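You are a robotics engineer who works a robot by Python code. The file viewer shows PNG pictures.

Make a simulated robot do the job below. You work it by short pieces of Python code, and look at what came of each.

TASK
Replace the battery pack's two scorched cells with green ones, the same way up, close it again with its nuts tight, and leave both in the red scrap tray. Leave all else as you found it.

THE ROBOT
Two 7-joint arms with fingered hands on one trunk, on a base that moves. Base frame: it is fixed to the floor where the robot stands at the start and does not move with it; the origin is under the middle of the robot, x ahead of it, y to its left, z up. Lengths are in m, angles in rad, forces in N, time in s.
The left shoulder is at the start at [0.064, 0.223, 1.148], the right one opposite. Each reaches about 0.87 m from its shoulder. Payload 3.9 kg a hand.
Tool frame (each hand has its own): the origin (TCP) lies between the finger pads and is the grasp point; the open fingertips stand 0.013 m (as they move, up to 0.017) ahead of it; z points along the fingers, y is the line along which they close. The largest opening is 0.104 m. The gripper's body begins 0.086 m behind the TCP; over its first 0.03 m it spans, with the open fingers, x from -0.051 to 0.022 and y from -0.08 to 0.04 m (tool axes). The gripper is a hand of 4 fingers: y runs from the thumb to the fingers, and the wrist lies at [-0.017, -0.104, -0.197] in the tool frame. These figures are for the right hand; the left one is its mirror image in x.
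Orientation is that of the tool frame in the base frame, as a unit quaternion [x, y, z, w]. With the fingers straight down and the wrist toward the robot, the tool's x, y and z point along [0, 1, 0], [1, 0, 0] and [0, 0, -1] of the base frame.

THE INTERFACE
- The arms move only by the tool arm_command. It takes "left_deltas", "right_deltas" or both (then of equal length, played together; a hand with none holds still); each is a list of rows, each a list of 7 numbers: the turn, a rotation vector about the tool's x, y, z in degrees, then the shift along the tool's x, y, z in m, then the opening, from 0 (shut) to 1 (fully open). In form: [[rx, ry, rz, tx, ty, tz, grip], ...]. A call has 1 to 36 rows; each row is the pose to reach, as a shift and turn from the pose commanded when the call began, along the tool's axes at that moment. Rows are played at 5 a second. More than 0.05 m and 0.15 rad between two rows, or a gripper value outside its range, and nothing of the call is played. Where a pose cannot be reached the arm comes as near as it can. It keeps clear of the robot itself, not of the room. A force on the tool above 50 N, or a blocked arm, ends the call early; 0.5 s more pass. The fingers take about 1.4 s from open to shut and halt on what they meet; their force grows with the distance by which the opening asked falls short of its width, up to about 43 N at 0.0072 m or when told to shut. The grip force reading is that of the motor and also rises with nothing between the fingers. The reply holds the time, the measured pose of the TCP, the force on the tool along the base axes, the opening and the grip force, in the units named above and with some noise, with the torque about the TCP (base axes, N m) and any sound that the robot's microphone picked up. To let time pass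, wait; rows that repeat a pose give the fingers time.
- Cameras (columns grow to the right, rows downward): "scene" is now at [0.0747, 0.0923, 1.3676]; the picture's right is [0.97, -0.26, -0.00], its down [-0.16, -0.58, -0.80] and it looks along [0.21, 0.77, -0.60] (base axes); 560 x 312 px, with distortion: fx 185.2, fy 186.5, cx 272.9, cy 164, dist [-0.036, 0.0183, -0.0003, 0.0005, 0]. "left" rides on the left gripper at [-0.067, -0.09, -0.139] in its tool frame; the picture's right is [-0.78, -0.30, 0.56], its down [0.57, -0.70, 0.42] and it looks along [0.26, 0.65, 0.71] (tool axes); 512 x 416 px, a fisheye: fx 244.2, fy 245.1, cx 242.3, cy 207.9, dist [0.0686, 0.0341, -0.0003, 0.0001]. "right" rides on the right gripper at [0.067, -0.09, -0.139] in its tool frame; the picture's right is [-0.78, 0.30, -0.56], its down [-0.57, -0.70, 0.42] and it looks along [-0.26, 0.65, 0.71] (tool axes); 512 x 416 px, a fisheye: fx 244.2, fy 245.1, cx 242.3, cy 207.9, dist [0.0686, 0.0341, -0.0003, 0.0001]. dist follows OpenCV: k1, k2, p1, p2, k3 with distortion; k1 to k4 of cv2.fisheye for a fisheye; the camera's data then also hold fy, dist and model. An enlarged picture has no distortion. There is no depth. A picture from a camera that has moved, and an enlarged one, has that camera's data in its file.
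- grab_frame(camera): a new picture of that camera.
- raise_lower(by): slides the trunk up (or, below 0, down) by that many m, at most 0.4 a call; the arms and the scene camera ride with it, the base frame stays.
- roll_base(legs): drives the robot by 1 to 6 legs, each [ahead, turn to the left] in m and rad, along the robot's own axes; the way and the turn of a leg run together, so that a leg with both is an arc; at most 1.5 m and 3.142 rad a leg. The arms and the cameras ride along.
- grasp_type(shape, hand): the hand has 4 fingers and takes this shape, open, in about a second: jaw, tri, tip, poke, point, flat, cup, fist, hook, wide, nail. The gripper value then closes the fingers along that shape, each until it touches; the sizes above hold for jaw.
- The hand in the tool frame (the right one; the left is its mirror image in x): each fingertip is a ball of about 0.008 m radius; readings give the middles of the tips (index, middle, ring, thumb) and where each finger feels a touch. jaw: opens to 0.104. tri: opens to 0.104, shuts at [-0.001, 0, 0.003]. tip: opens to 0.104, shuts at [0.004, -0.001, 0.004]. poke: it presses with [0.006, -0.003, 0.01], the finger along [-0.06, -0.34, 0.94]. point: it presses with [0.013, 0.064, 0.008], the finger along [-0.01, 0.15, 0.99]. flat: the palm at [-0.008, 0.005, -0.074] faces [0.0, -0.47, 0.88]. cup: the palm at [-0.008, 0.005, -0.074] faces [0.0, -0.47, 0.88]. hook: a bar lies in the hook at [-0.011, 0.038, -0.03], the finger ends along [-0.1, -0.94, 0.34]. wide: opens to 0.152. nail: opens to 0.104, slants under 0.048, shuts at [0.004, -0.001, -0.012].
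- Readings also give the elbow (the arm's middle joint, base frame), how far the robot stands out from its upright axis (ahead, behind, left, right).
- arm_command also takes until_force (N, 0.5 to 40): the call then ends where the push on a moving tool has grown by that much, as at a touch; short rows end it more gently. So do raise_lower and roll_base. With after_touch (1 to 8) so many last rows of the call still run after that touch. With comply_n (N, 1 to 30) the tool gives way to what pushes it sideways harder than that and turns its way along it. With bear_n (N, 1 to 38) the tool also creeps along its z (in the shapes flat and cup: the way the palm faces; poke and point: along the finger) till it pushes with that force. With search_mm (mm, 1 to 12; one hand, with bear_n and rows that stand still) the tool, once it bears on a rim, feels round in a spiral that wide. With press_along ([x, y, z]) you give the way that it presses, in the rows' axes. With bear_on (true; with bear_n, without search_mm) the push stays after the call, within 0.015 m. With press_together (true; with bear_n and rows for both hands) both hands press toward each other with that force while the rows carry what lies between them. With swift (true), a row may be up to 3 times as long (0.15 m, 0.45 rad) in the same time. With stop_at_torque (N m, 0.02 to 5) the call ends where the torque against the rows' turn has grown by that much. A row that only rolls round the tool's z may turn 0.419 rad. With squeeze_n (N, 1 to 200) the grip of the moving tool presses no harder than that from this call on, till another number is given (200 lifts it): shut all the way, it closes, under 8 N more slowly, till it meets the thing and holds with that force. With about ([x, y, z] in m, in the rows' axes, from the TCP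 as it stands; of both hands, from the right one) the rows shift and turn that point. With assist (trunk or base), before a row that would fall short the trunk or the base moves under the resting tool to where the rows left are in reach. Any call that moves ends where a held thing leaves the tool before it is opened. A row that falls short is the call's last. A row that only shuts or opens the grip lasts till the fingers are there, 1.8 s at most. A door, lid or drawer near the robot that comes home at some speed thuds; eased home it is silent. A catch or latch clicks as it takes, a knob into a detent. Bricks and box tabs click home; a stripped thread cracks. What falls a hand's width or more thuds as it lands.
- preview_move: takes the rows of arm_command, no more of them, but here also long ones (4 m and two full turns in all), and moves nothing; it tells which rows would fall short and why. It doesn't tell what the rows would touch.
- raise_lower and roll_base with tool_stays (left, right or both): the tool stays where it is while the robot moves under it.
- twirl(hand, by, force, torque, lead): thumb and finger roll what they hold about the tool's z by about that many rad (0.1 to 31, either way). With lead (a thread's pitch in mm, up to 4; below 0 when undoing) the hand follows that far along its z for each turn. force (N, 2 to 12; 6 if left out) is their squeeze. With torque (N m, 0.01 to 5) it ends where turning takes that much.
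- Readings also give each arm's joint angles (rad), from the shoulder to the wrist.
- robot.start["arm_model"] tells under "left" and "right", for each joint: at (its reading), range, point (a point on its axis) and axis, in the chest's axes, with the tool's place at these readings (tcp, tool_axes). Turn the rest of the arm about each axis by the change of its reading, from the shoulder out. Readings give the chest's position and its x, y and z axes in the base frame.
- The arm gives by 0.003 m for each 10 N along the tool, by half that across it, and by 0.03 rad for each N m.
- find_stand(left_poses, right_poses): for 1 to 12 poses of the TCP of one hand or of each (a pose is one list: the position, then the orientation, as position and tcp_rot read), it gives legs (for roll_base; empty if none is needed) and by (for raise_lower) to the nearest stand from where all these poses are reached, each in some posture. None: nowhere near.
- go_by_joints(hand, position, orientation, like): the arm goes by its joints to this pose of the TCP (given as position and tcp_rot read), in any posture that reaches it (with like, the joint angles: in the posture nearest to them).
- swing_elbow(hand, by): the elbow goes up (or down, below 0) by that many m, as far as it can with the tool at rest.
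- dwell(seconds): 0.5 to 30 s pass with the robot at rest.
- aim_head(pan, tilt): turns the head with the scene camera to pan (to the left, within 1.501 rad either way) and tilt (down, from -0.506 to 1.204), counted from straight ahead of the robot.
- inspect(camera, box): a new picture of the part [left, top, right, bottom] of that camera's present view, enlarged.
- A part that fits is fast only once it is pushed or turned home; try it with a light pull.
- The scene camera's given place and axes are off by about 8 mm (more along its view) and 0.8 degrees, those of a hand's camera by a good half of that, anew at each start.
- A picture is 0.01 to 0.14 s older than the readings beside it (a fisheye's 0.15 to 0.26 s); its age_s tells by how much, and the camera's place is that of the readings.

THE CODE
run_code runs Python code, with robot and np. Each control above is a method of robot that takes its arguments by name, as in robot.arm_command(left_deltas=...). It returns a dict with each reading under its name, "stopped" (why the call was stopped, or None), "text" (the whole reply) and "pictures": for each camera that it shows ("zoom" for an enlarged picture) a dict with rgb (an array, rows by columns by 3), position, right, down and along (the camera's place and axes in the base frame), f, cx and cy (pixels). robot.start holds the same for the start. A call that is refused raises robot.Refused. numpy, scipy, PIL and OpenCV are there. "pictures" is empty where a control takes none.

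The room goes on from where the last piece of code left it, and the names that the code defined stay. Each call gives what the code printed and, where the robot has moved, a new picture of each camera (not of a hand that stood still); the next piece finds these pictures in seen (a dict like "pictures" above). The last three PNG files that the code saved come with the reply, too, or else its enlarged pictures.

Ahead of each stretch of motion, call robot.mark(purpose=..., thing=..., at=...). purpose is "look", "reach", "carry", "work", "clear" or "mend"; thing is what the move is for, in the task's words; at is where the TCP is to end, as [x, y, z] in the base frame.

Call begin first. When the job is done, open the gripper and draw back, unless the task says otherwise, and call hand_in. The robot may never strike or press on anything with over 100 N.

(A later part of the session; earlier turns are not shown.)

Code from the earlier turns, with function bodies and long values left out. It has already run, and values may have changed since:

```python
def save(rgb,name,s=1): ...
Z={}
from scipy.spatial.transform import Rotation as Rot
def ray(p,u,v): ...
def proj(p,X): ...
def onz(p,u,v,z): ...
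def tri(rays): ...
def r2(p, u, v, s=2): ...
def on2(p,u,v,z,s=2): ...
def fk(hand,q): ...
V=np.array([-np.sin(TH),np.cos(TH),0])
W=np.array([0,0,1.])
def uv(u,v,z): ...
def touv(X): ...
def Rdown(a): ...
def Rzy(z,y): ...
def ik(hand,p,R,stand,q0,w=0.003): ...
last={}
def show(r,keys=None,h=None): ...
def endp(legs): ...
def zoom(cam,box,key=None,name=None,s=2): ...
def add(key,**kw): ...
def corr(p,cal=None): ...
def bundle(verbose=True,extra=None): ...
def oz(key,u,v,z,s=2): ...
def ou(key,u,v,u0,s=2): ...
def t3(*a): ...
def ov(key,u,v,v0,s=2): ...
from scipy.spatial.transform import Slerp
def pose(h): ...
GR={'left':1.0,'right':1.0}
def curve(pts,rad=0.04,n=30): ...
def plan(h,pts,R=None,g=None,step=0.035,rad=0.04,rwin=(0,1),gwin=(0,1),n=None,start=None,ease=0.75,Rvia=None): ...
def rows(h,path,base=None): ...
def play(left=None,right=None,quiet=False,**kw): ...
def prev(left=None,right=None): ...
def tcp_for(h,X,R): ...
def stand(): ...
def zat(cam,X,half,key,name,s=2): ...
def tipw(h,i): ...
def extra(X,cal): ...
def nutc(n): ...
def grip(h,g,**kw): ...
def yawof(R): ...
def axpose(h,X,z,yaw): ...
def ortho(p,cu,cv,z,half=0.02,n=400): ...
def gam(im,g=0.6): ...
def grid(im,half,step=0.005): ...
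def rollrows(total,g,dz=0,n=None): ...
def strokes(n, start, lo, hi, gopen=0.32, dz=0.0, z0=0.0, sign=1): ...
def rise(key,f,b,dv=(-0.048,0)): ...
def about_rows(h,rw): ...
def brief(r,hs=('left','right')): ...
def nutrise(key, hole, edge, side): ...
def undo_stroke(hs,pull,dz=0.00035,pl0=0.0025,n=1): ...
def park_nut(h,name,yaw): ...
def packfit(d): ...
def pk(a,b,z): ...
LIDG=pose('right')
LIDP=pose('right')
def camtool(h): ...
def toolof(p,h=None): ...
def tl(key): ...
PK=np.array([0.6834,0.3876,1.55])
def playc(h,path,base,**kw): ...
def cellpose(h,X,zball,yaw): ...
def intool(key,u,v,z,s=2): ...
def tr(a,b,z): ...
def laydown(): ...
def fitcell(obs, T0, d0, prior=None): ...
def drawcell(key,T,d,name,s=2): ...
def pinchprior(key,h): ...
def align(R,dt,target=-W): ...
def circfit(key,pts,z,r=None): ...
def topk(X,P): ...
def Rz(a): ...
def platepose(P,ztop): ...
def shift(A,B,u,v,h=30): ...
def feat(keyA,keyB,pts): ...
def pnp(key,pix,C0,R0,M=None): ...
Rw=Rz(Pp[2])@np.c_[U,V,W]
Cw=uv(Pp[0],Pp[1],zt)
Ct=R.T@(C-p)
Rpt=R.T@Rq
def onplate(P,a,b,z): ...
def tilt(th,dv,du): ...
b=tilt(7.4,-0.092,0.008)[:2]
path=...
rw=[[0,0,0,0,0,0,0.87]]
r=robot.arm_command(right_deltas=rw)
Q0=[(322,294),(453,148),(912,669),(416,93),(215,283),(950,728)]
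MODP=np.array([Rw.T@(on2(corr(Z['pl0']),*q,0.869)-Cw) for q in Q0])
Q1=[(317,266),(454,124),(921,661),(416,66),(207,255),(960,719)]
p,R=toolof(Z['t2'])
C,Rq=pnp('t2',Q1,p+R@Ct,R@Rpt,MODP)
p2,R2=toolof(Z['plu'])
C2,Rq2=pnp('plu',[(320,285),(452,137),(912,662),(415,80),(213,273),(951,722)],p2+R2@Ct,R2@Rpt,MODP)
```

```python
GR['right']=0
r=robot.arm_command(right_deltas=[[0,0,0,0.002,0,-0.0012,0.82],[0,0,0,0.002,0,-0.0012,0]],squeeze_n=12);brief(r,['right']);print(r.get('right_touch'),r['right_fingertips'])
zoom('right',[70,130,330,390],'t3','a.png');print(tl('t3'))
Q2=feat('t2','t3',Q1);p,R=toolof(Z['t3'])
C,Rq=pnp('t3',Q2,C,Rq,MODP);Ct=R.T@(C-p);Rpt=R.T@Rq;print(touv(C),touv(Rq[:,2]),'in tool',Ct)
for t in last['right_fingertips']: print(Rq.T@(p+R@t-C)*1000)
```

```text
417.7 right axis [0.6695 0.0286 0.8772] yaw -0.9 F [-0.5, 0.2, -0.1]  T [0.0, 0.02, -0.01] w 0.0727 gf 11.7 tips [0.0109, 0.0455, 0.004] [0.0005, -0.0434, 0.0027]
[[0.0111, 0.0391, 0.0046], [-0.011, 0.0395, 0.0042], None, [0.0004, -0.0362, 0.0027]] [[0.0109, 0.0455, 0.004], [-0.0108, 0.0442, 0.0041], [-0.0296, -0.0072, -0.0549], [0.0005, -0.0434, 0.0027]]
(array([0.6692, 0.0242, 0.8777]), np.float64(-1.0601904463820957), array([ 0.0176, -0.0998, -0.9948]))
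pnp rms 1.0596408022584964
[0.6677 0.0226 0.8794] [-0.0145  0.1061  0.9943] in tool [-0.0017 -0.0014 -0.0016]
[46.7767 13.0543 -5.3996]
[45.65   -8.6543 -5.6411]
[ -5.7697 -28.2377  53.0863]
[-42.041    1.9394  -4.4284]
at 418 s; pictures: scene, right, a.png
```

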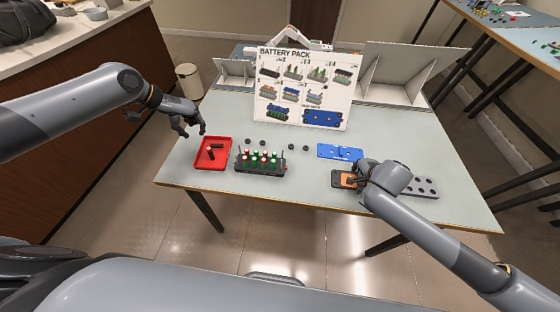

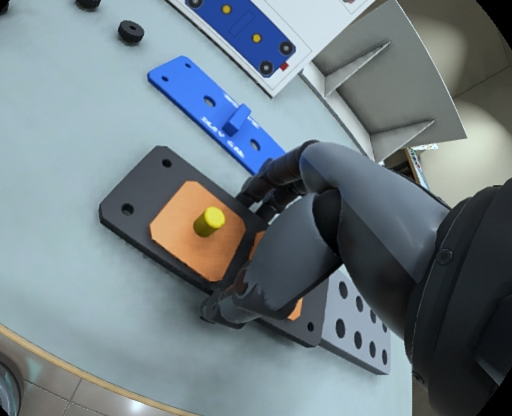

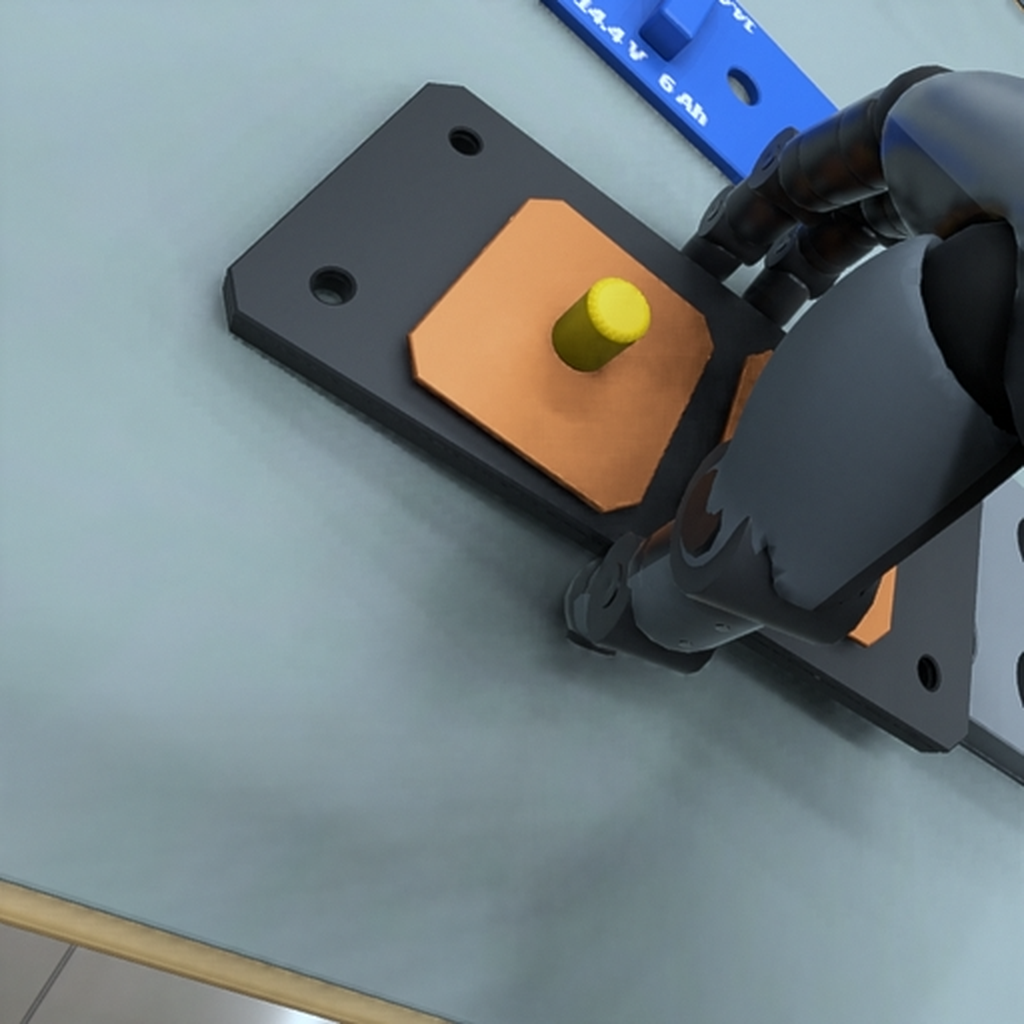

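```python
Z['pl2']=Z['t3'];Q2i=[tuple(int(round(x)) for x in q) for q in Q2]
pt,Rt=platepose([0.675,0.14,PK[2]],0.893)
robot.mark(purpose='carry',thing='top plate',at=list(platepose(PK,0.9357)[0]))
pa=plan('right',[p+W*0.014+V*0.004,pt],Rt,0.0,rwin=(0.03,0.45),step=0.016,rad=0.012,start=(p,R,0.0));print(len(pa))
r=playc('right',pa,(p,R));print(r.get('right_touch'))
zoom('right',[70,130,330,390],'t2','a.png');print(tl('t2'))
Q3=feat('pl2','t2',Q2i);print(np.array(Q3)-Q2i);p,R=toolof(Z['t2'])
C,Rq=pnp('t2',Q3,p+R@Ct,R@Rpt,MODP);print(touv(C),touv(Rq[:,2]),'in tool',R.T@(C-p))
```

```text
11
420.4 right axis [0.6763 0.1459 0.8926] yaw 2.3 F [-0.3, 0.1, -3.0]  T [0.02, 0.01, 0.0] w 0.0729 gf 11.7 tips [0.0119, 0.0439, 0.0055] [0.0006, -0.0433, 0.0031]
[[0.0113, 0.0391, 0.0042], [-0.0108, 0.038, 0.0045], None, [-0.0004, -0.0389, 0.0028]]
(array([0.6773, 0.1429, 0.8906]), np.float64(2.3354397617413314), array([ 0.0063,  0.0082, -0.9999]))
[[ 3.5 -2.5]
 [ 2.  -2. ]
 [-2.  -3.5]
 [ 3.  -2. ]
 [ 4.5 -3.5]
 [26.  30. ]]
pnp rms 7.601381512562116
[0.6773 0.1459 0.8932] [-0.2016  0.196   0.9597] in tool [ 0.003   0.0001 -0.0026]
at 420 s; pictures: scene, right, a.png
```

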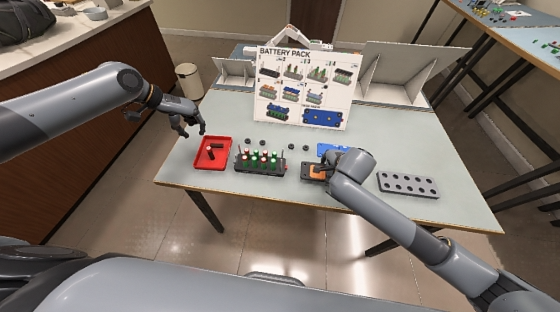

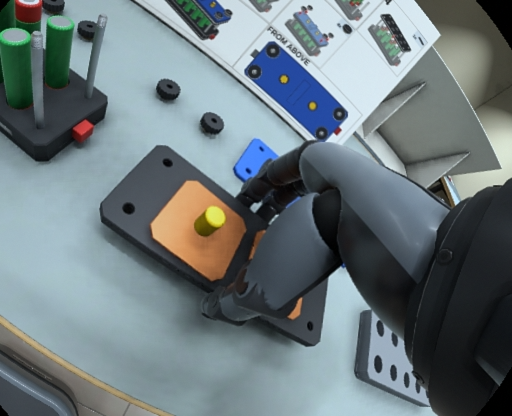

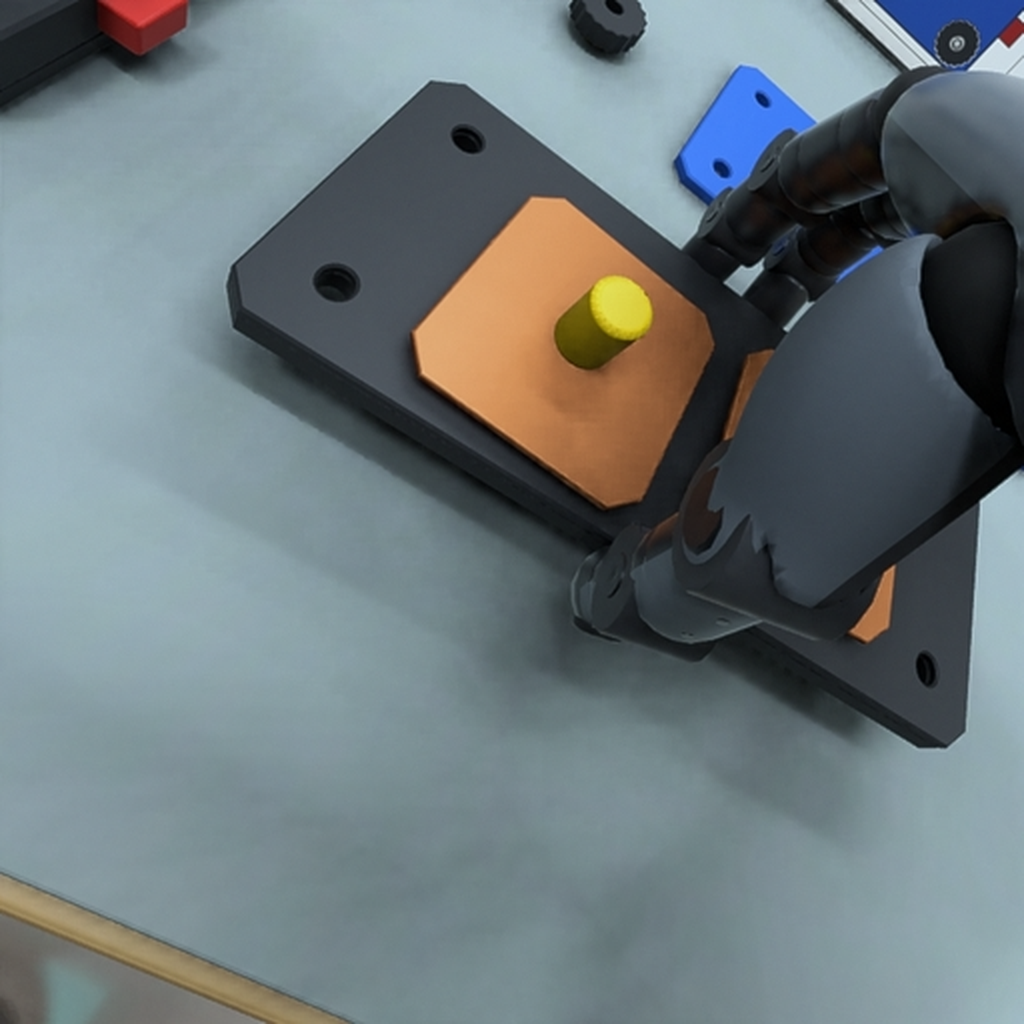

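```python
Q3=[(336,282),(467,138),(927,668),(431,81),(231,267),(965,731)]
C,Rq=pnp('t2',Q3,p+R@Ct,R@Rpt,MODP);Ct=R.T@(C-p);Rpt=R.T@Rq;print(touv(C),touv(Rq[:,2]),'in tool',Ct);Z['pl3']=Z['t2']
pt,Rt=platepose(PK,0.972)
pa=plan('right',[p+W*0.04+V*0.012,np.r_[(p+V*0.055)[:2],0.982],np.r_[pt[:2],0.982],pt],Rt,0.0,rwin=(0.1,0.7),step=0.022,rad=0.025,start=(p,R,0.0))
print(len(pa),[np.round(touv(a[0]),3)[1:] for a in pa])
r=playc('right',pa,(p,R));print(r.get('right_touch'))
zoom('right',[70,130,330,390],'t2','a.png');print(tl('t2'))
zat('left',pk(0,0.06,0.955),50,'t1','b.png')
zat('scene',pk(0,0.02,0.93),30,'t4','c.png');
```

```text
pnp rms 0.8983121052155093
[0.6768 0.1412 0.8917] [ 0.0057 -0.0046  1.    ] in tool [-0.0017 -0.0005 -0.0011]
19 [array([0.145, 0.896]), array([0.147, 0.905]), array([0.151, 0.916]), array([0.157, 0.93 ]), array([0.166, 0.944]), array([0.178, 0.959]), array([0.192, 0.973]), array([0.212, 0.981]), array([0.233, 0.982]), array([0.255, 0.982]), array([0.277, 0.982]), array([0.298, 0.982]), array([0.318, 0.982]), array([0.337, 0.982]), array([0.354, 0.982]), array([0.369, 0.982]), array([0.381, 0.981]), array([0.389, 0.977]), array([0.389, 0.971])]
424.6 right axis [0.6831 0.3933 0.9722] yaw 2.2 F [-0.3, 0.3, -1.8]  T [0.0, 0.04, 0.0] w 0.0706 gf 11.9 tips [0.0112, 0.0442, 0.0036] [0.0006, -0.0433, 0.0031]
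[[0.0106, 0.0387, 0.0027], [-0.0114, 0.0381, 0.0039], None, [0.0011, -0.037, 0.0032]]
(array([0.6845, 0.3899, 0.9712]), np.float64(2.1768077718366974), array([ 0.0156,  0.0009, -0.9999]))
at 425 s; pictures: scene, right, a.png, b.png, c.png
```

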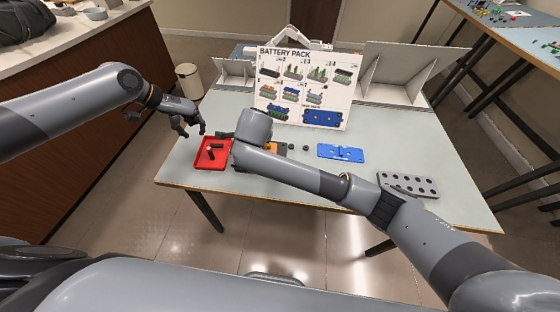

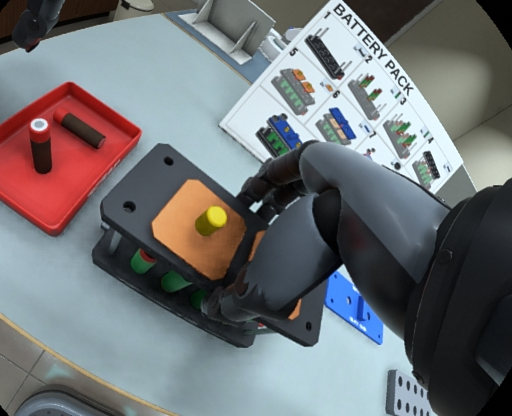

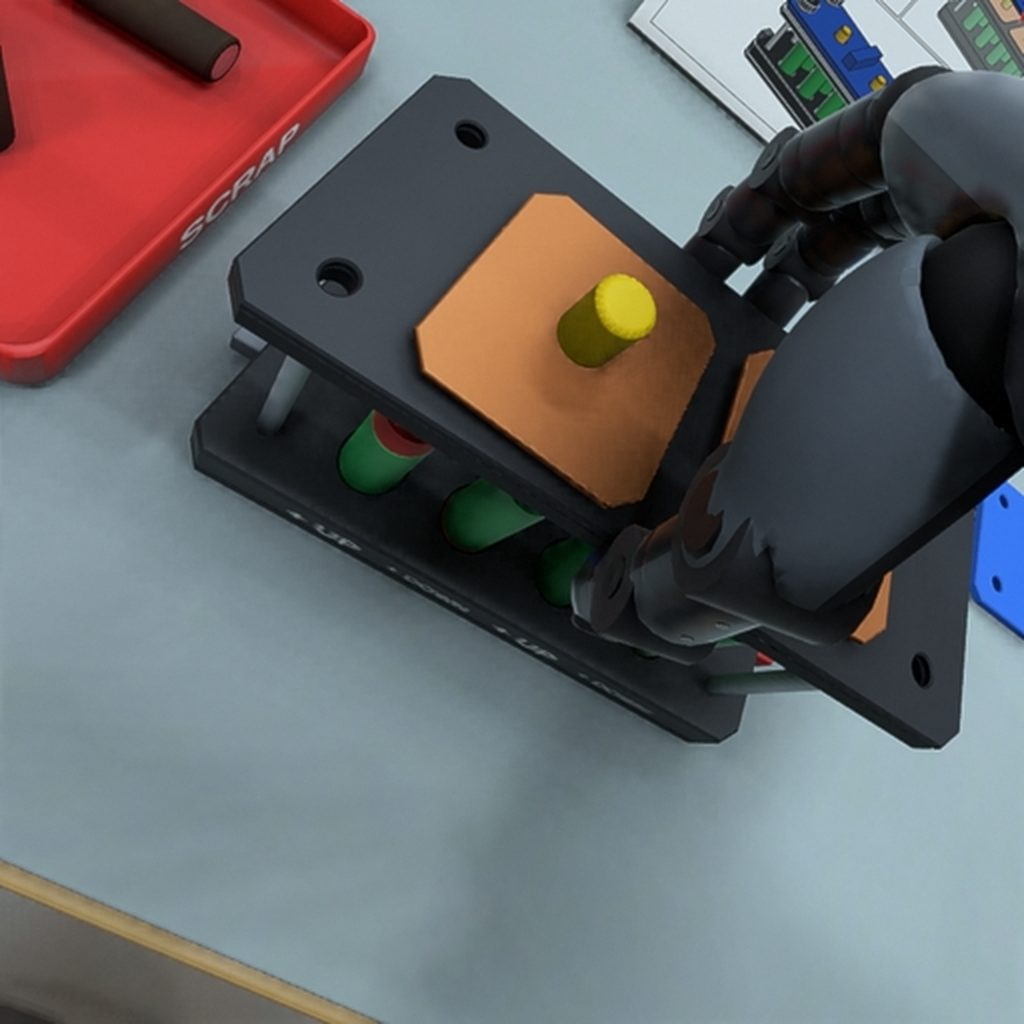

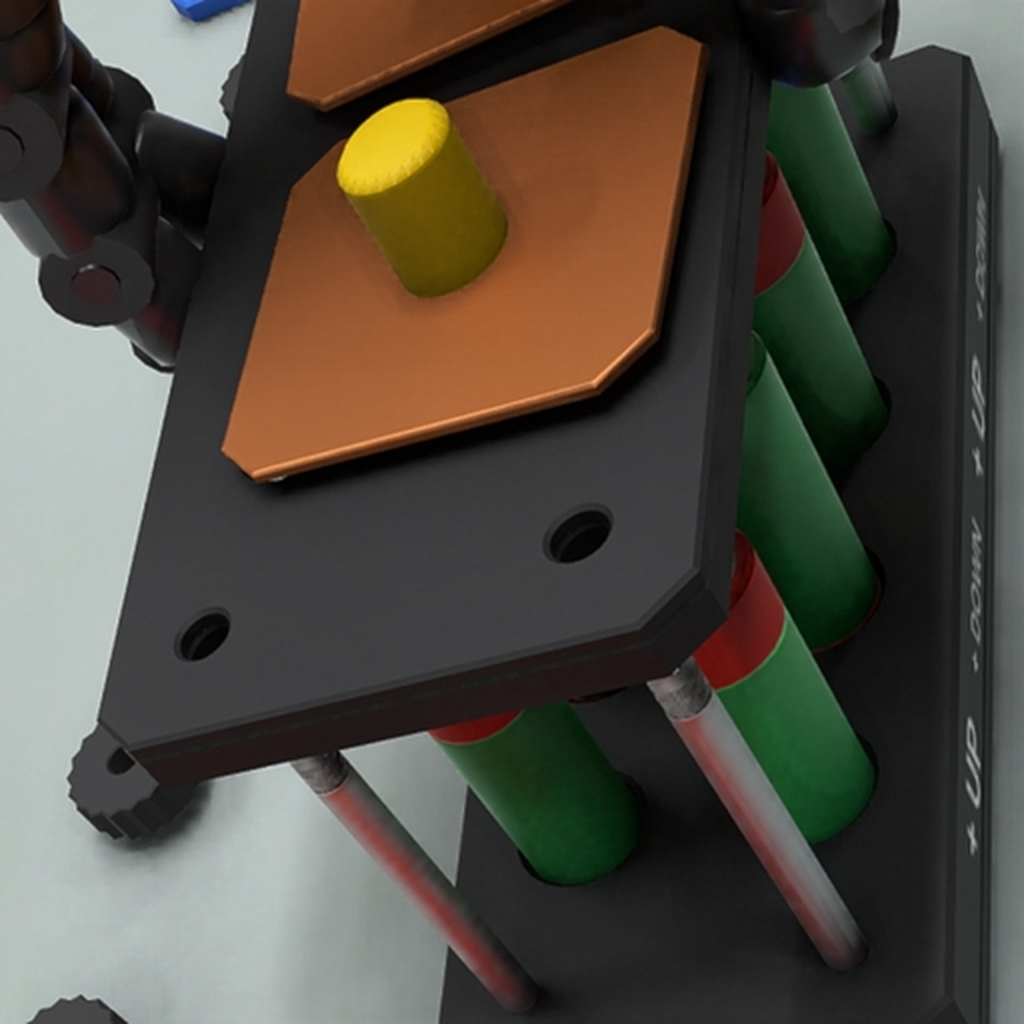

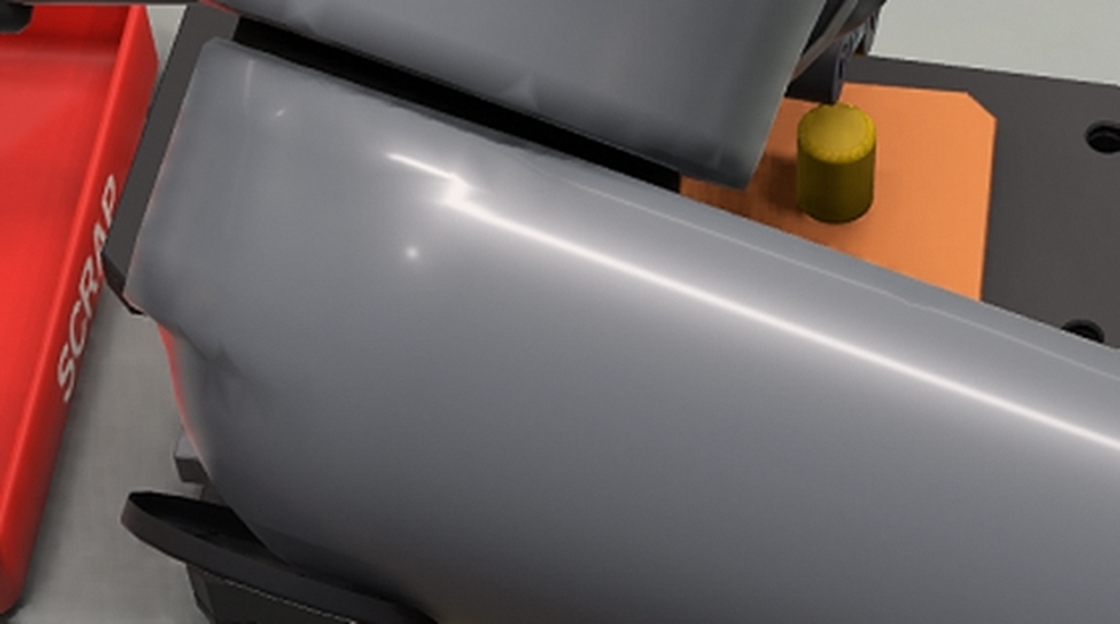

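```python
p,R=toolof(Z['t2'])
Q4=[(339,277),(471,134),(921,669),(435,76),(234,262),(960,731)]
C,Rq=pnp('t2',Q4,p+R@Ct,R@Rpt,MODP);print('plate',touv(C),touv(Rq[:,2]),np.degrees(np.arctan2(touv(Rq[:,0])[1],touv(Rq[:,0])[0])))
print('plu plate',touv(C2),touv(Rq2[:,2]),np.degrees(np.arctan2(touv(Rq2[:,0])[1],touv(Rq2[:,0])[0])))
B0=[(263,418),(189,421),(727,708),(701,669),(710,723)]
B1=feat('plu','t2',B0);print(np.array(B1))
for a,b in zip(B0,B1): print(oz('plu',*a,0.878),oz('t2',*b,0.878),(oz('t2',*b,0.878)-oz('plu',*a,0.878))*1000)
for m in MODP[:3]: print('hole',touv(C+Rq@m),touv(C2+Rq2@m))
zl=(C+Rq@MODP[0])[2]
print('L cam holes',oz('t1',579,533,zl),oz('t1',203,634,zl),'stud feet',oz('t1',846,953,0.878),oz('t1',519,995,0.878))
zoom('right',[120,205,190,275],'t3','a.png')
zoom('right',[225,275,295,345],'t5','b.png');
```

```text
pnp rms 0.8126442997860092
plate [0.6843 0.3881 0.9723] [-0.0078 -0.0135  0.9999] 1.1873930741264505
plu plate [0.6818 0.388  0.9754] [ 0.0028 -0.0021  1.    ] 1.5167399982502188
[[271.  422.5]
 [194.  426.5]
 [736.  724. ]
 [701.5 672. ]
 [719.  739. ]]
[0.6589 0.4671 0.878 ] [0.6599 0.4667 0.878 ] [ 1.0499 -0.4098  0.    ]
[0.6484 0.481  0.878 ] [0.6488 0.4806 0.878 ] [ 0.4418 -0.3558  0.    ]
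[0.6563 0.2911 0.878 ] [0.6567 0.2922 0.878 ] [0.3815 1.1088 0.    ]
[0.6627 0.3055 0.878 ] [0.6649 0.3108 0.878 ] [2.1355 5.3211 0.    ]
[0.6495 0.2959 0.878 ] [0.6501 0.2969 0.878 ] [0.5339 1.0756 0.    ]
hole [0.6587 0.4676 0.9731] [0.6558 0.4673 0.9756]
hole [0.7065 0.4686 0.9735] [0.7036 0.4686 0.9755]
hole [0.6619 0.3076 0.971 ] [0.6599 0.3073 0.9753]
L cam holes [0.6597 0.4658 0.9731] [0.7081 0.4675 0.9731] stud feet [0.6586 0.4664 0.878 ] [0.7075 0.4672 0.878 ]
at 425 s; pictures: a.png, b.png
```

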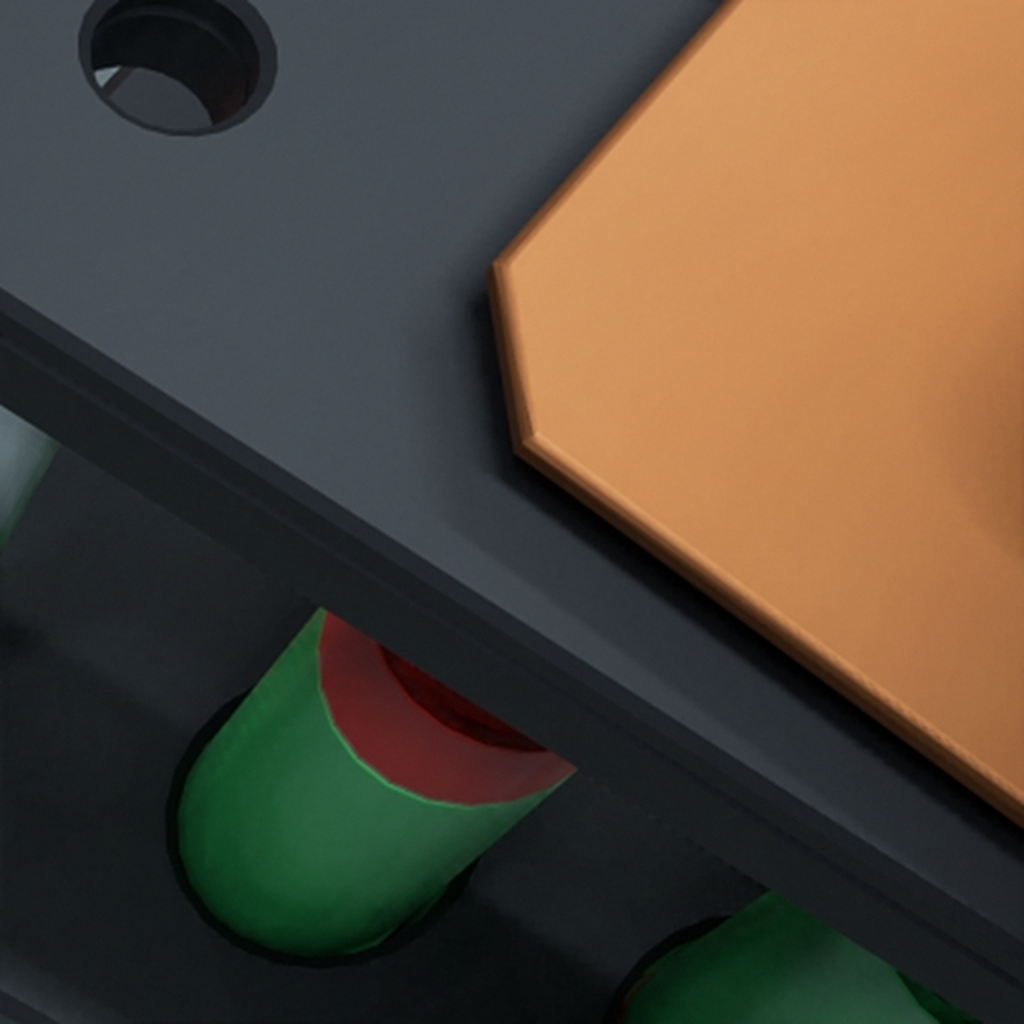

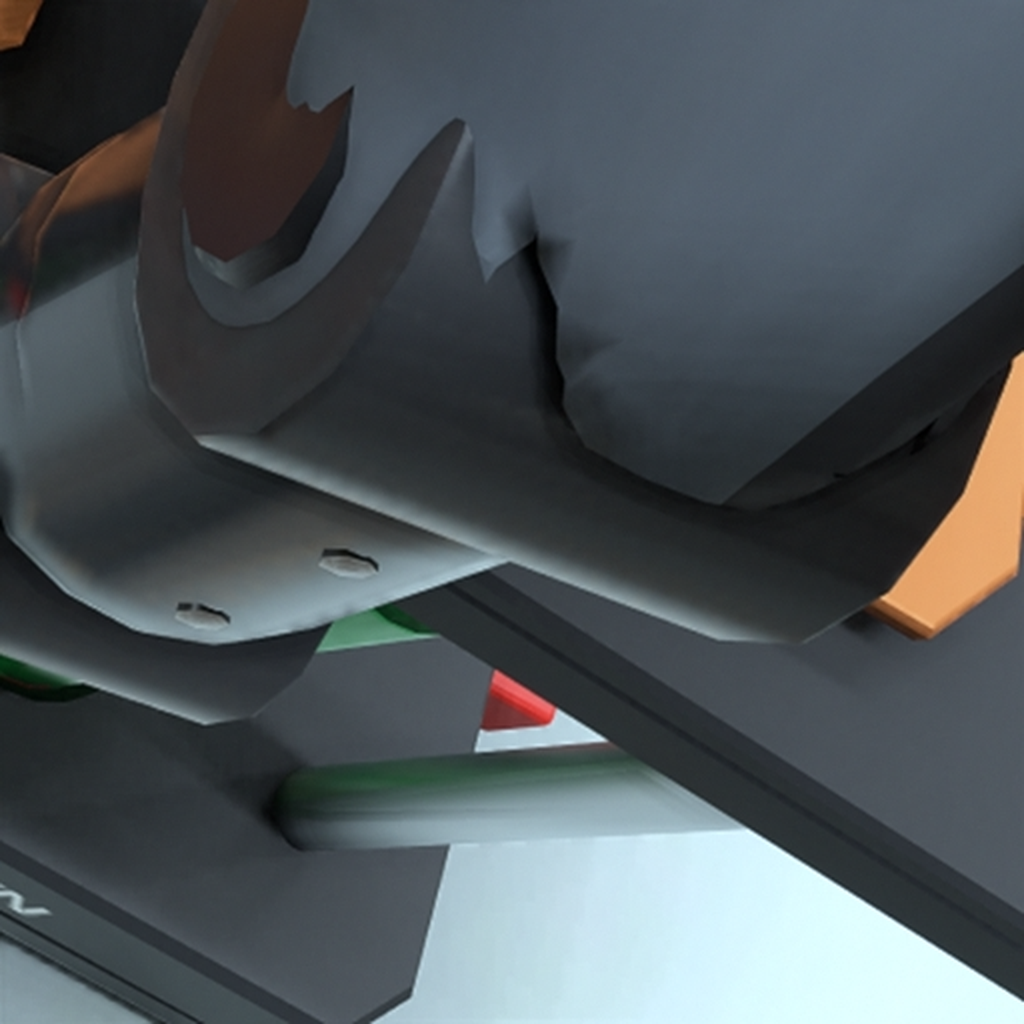

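```python
print(oz('t5',300,807,0.878))
Ct=R.T@(C-p);Rpt=R.T@Rq
tgt=[0.6833,0.3880,1.5]
path=[]
for i,z in enumerate([0.969,0.966,0.963,0.960,0.957,0.954,0.950,0.946]):
    a,b=platepose(tgt,z)
    if i==0:
        a=(a+p-W*0.003)/2;b=Slerp([0,1],Rot.from_matrix(np.array([R,b])))(0.5).as_matrix()
    path.append((a,b,0.0))
r=playc('right',path,(p,R),until_force=2.5);print(r.get('right_touch'))
zoom('right',[70,130,330,390],'t2','a.png');print(tl('t2'))
zat('left',pk(0,0.06,0.945),50,'t1','b.png');
```

```text
[0.6629 0.3058 0.878 ]
426.6 right axis [0.6816 0.393  0.9537] yaw 2.6 F [1.9, 1.2, -2.9]  T [0.01, -0.01, 0.01] w 0.0697 gf 12.0 tips [0.0109, 0.045, 0.004] [0.0006, -0.0433, 0.0031]
STOPPED stopped in row 8 (right hand): the force on the tool changed by as much as was asked; the commanded pose now lies on the row's line, as far along as the tool got
[[0.0119, 0.0395, 0.003], [-0.0115, 0.0392, 0.0035], None, [0.0001, -0.0371, 0.0028]]
(array([0.6825, 0.3883, 0.9543]), np.float64(2.4977313021913927), array([ 0.0048, -0.0104, -0.9999]))
at 427 s; pictures: scene, right, a.png, b.png
```

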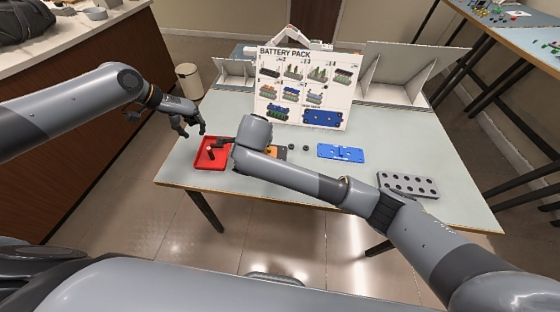

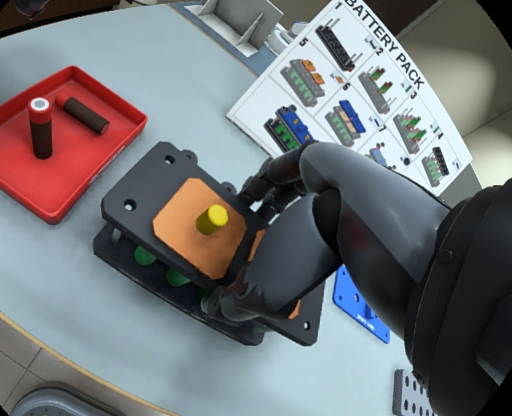

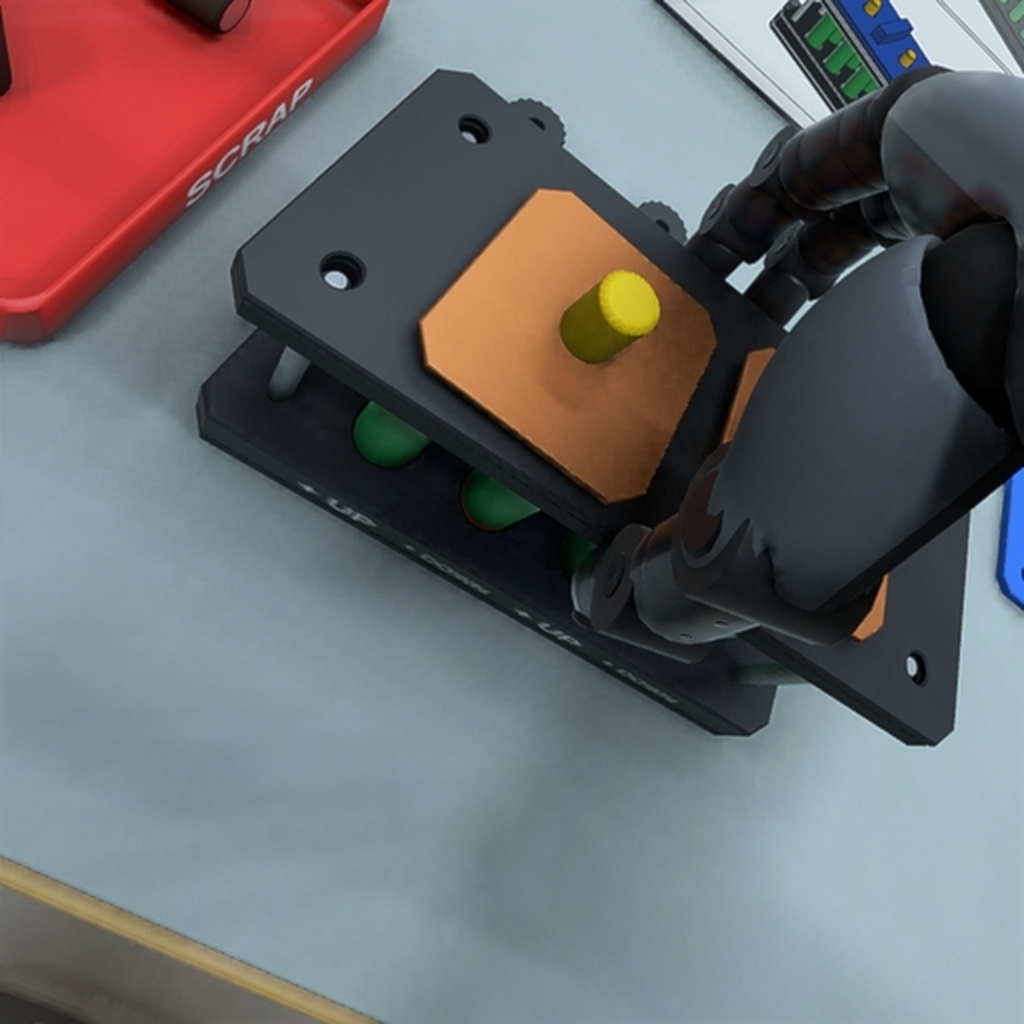

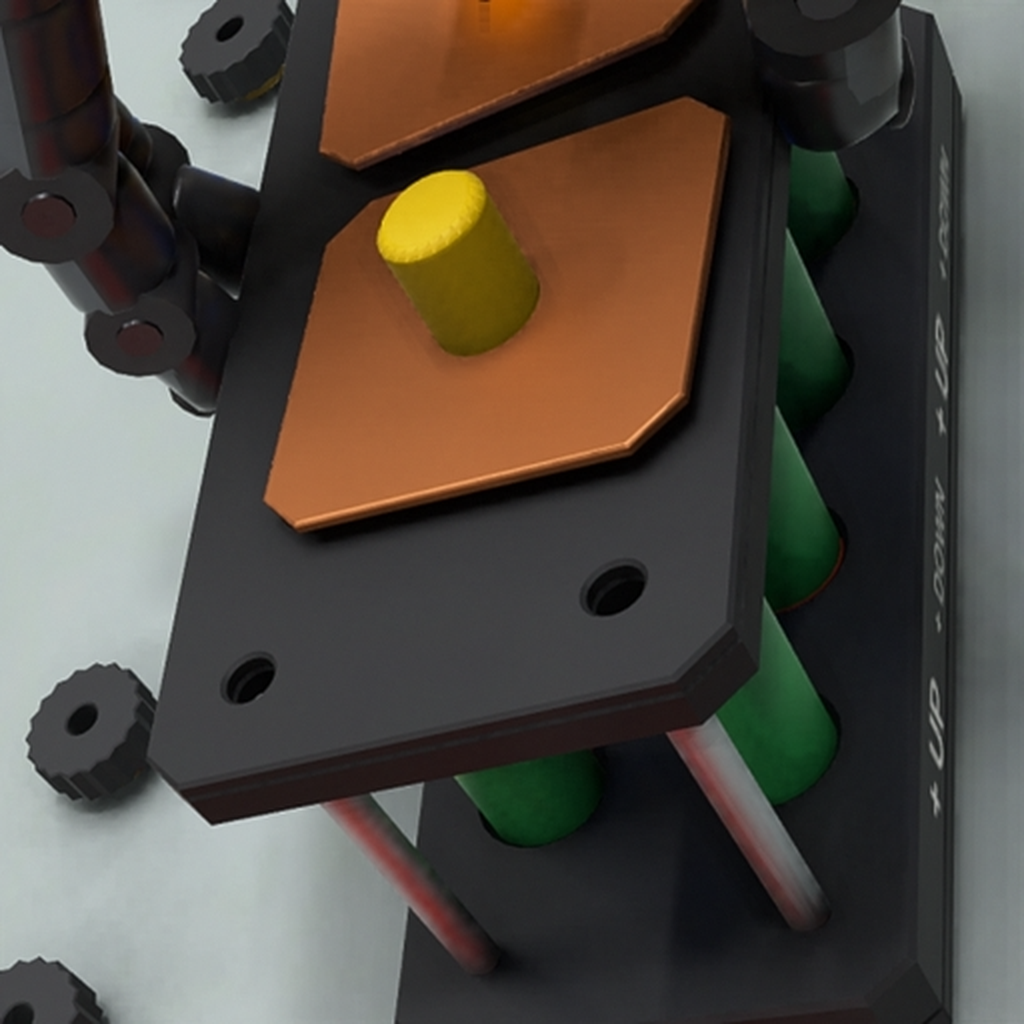

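```python
p,R=toolof(Z['t2'])
sh=uv(0.0007,0.0002,0)
path=[(p+sh-W*d,R,0.0) for d in(0.002,0.006,0.010,0.014,0.017,0.0195,0.0215,0.023)]
r=playc('right',path,(p,R),until_force=5);print(r.get('right_touch'))
zoom('right',[70,130,330,390],'t2','a.png');print(tl('t2'))
zat('left',pk(0,0.06,0.935),50,'t1','b.png');save(Z['plg']['rgb'],'c.png',2)
```

```text
429.1 right axis [0.6826 0.3932 0.9344] yaw 2.3 F [0.9, -0.4, -0.2]  T [-0.01, -0.05, 0.0] w 0.0695 gf 12.1 tips [0.0109, 0.0441, 0.003] [0.0006, -0.0433, 0.0031]
STOPPED stopped in row 8 (right hand): the force on the tool changed by as much as was asked; the commanded pose now lies on the row's line, as far along as the tool got
[[0.0113, 0.0391, 0.0031], [-0.0106, 0.0386, 0.0045], None, [0.0005, -0.0371, 0.0017]]
(array([0.6845, 0.3883, 0.9342]), np.float64(2.542788165665846), array([ 0.0142, -0.0106, -0.9998]))
at 429 s; pictures: scene, right, a.png, b.png, c.png
```

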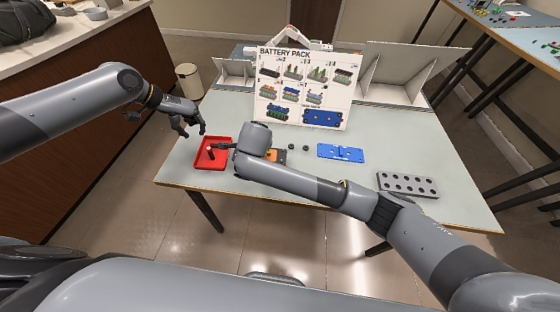

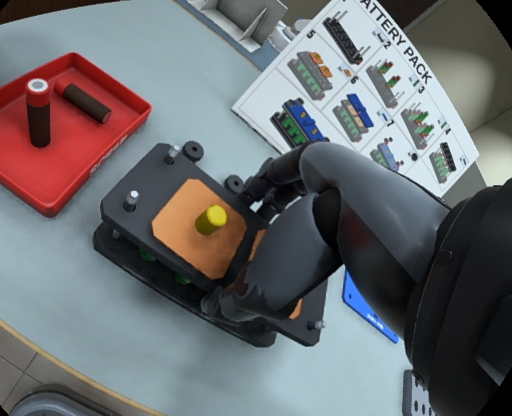

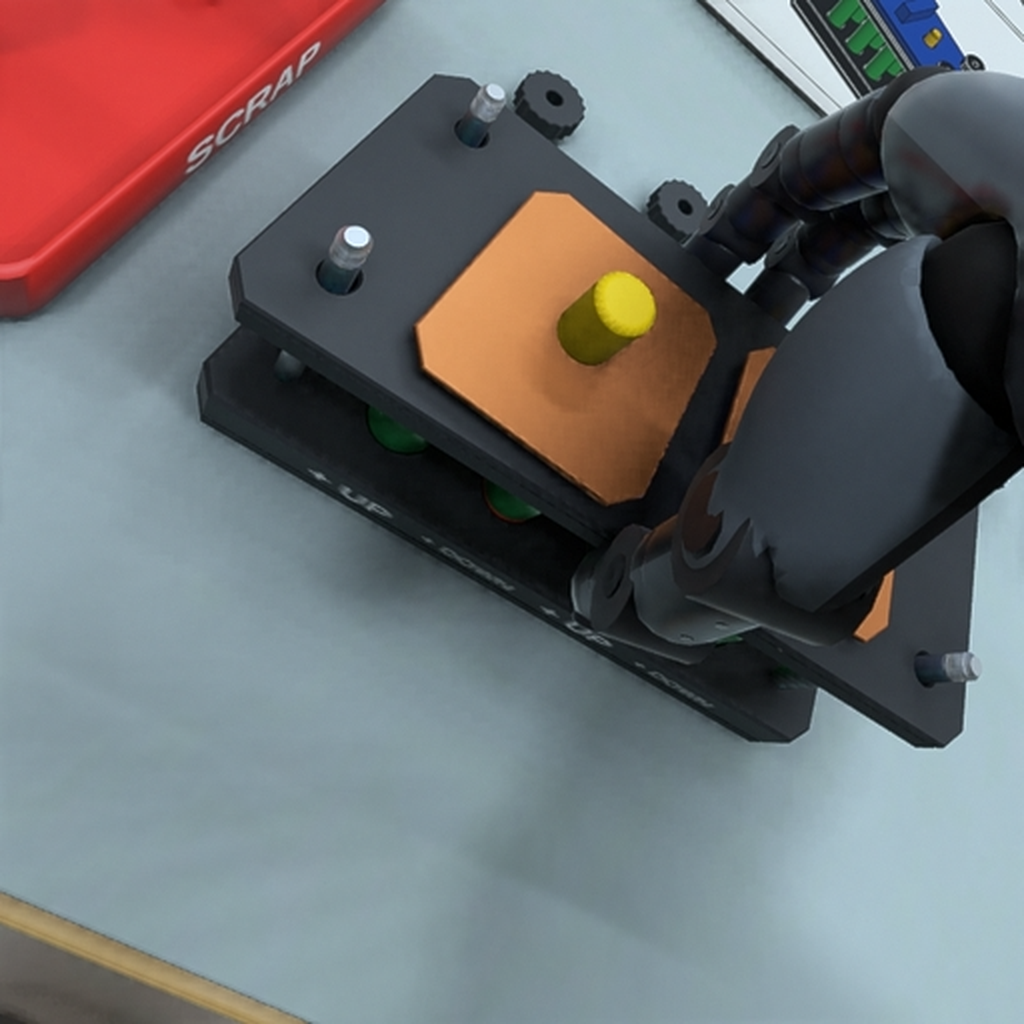

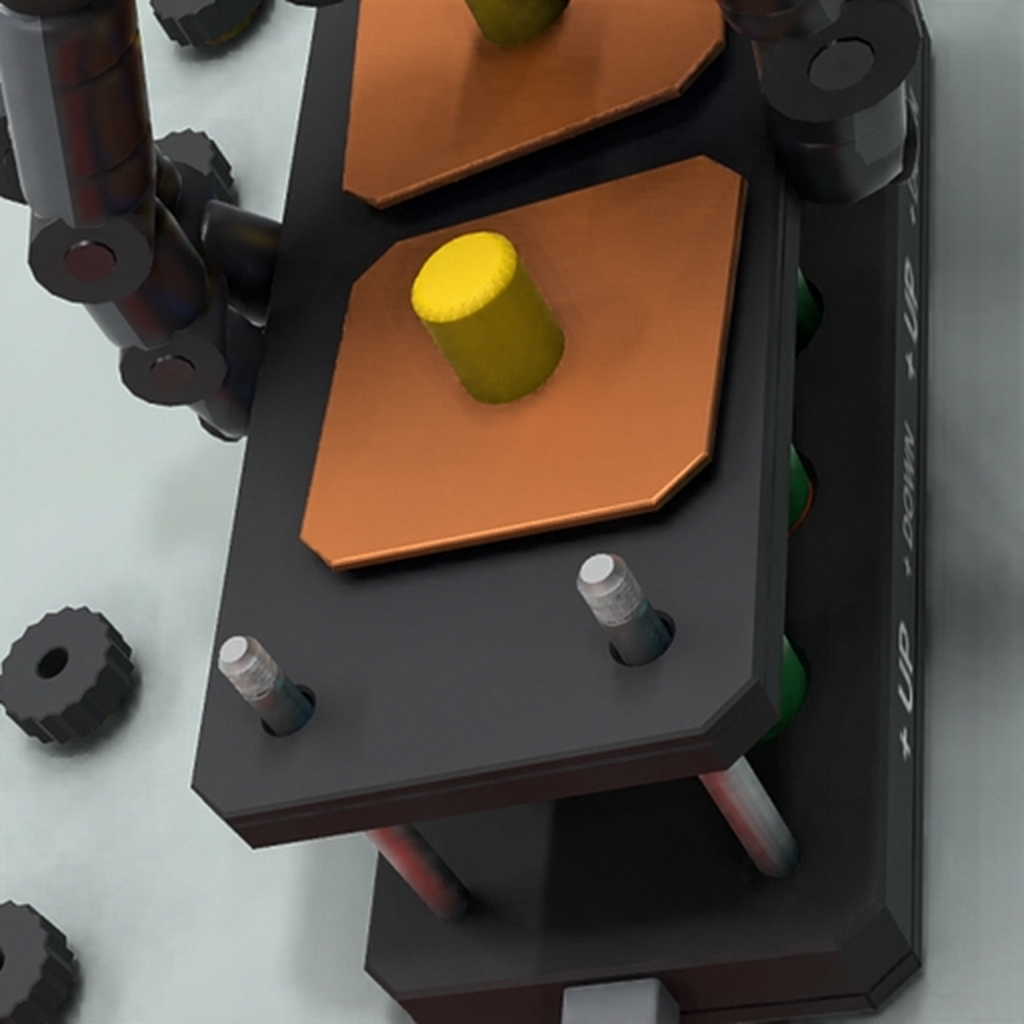

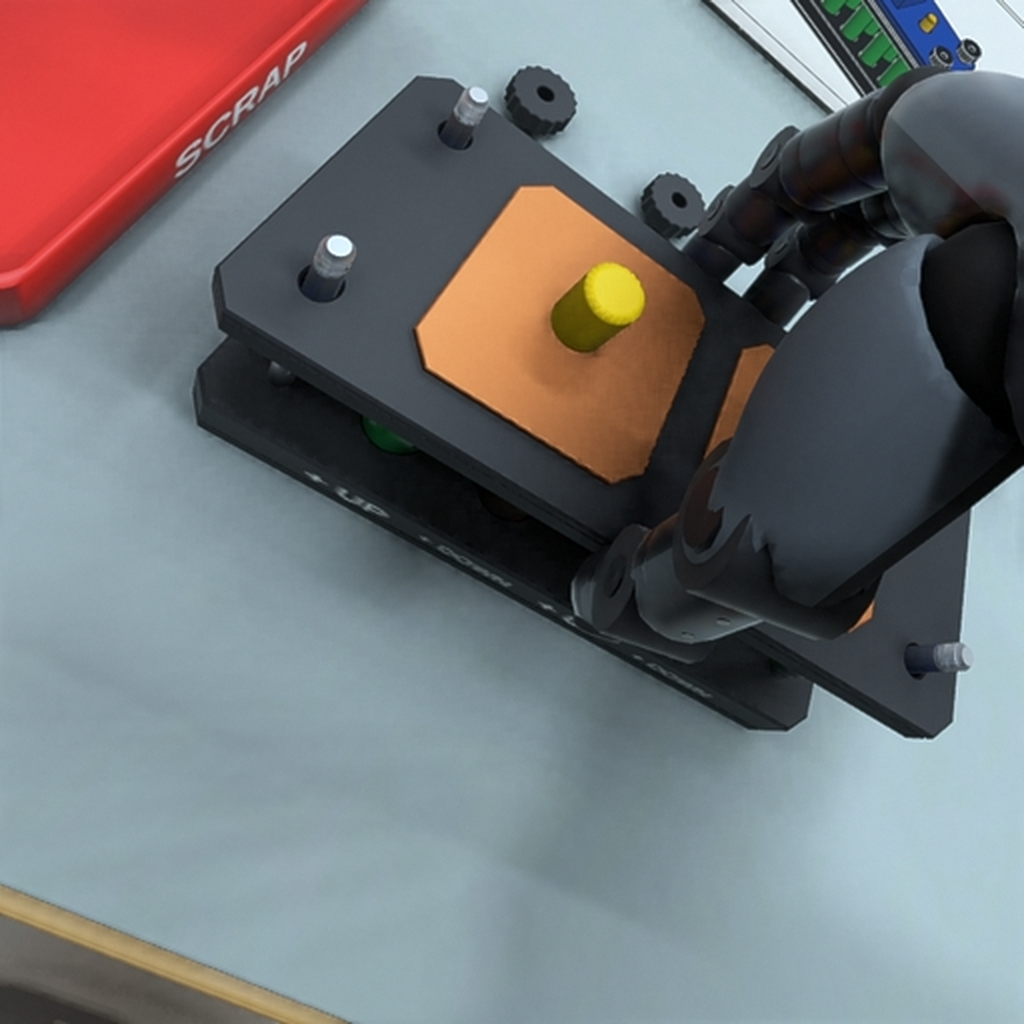

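```python
print(LIDP,LIDG,tl('lidg'))
pl_=uv(0.805,0.076,0.925)
robot.mark(purpose='clear',thing='top plate',at=list(pose('right')[0]+W*0.05))
GR['right']=0.86
r=robot.arm_command(right_deltas=[[0,0,0,0,0,0,0.86]]);brief(r,['right'])
p0,R0=pose('right')
pa=plan('right',[p0+W*0.055,np.r_[pl_[:2],0.985],pl_],Rdown(90),0.26,rwin=(0.15,0.9),gwin=(0.3,0.85),rad=0.035,step=0.035)
robot.mark(purpose='reach',thing='lid',at=list(uv(0.805,0.076,0.88)))
r=play(right=pa,quiet=True);brief(r,['right'])
zat('scene',pk(0,0.0,0.935),28,'t4','a.png')
zat('left',pk(0,0.01,0.935),45,'t1','b.png')
zoom('right',[105,215,265,405],'t2','c.png');print(tl('t2'))
```

```text
(array([0.7803, 0.213 , 0.8802]), array([[-0.9845, -0.1753,  0.0056],
       [-0.1753,  0.9845,  0.0045],
       [-0.0063,  0.0035, -1.    ]])) (array([0.6099, 0.5002, 0.9576]), array([[-0.9796, -0.2009,  0.0006],
       [-0.2009,  0.9796, -0.006 ],
       [ 0.0006, -0.006 , -1.    ]])) (array([0.6866, 0.3882, 0.9567]), np.float64(91.7177650677586), array([-0.0008, -0.0052, -1.    ]))
430.5 right axis [0.6829 0.3929 0.9341] yaw 2.5 F [-0.5, 0.3, 0.2] [-0.22, 0.03, -0.13] T [0.0, 0.01, 0.02] w 0.0891 gf 0.1 tips [0.0122, 0.0515, 0.0036] [-0.0011, -0.0544, 0.0035]
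right uvz [0.807  0.0769 0.9254] err mm [1.9723 0.9191 0.4   ] rot err deg [-0.0098 -0.1142  0.2435] stopped None
435.1 right axis [0.8035 0.0769 0.9254] yaw 90.2 F [-1.0, 0.1, 0.8]  T [0.03, -0.03, -0.02] w 0.0265 gf 0.1 tips [0.0095, 0.0209, 0.0044] [0.0, -0.0215, 0.0037]
(array([0.8048, 0.0763, 0.9244]), np.float64(90.26819013256807), array([-0.0001, -0.0019, -1.    ]))
at 435 s; pictures: scene, right, a.png, b.png, c.png
```

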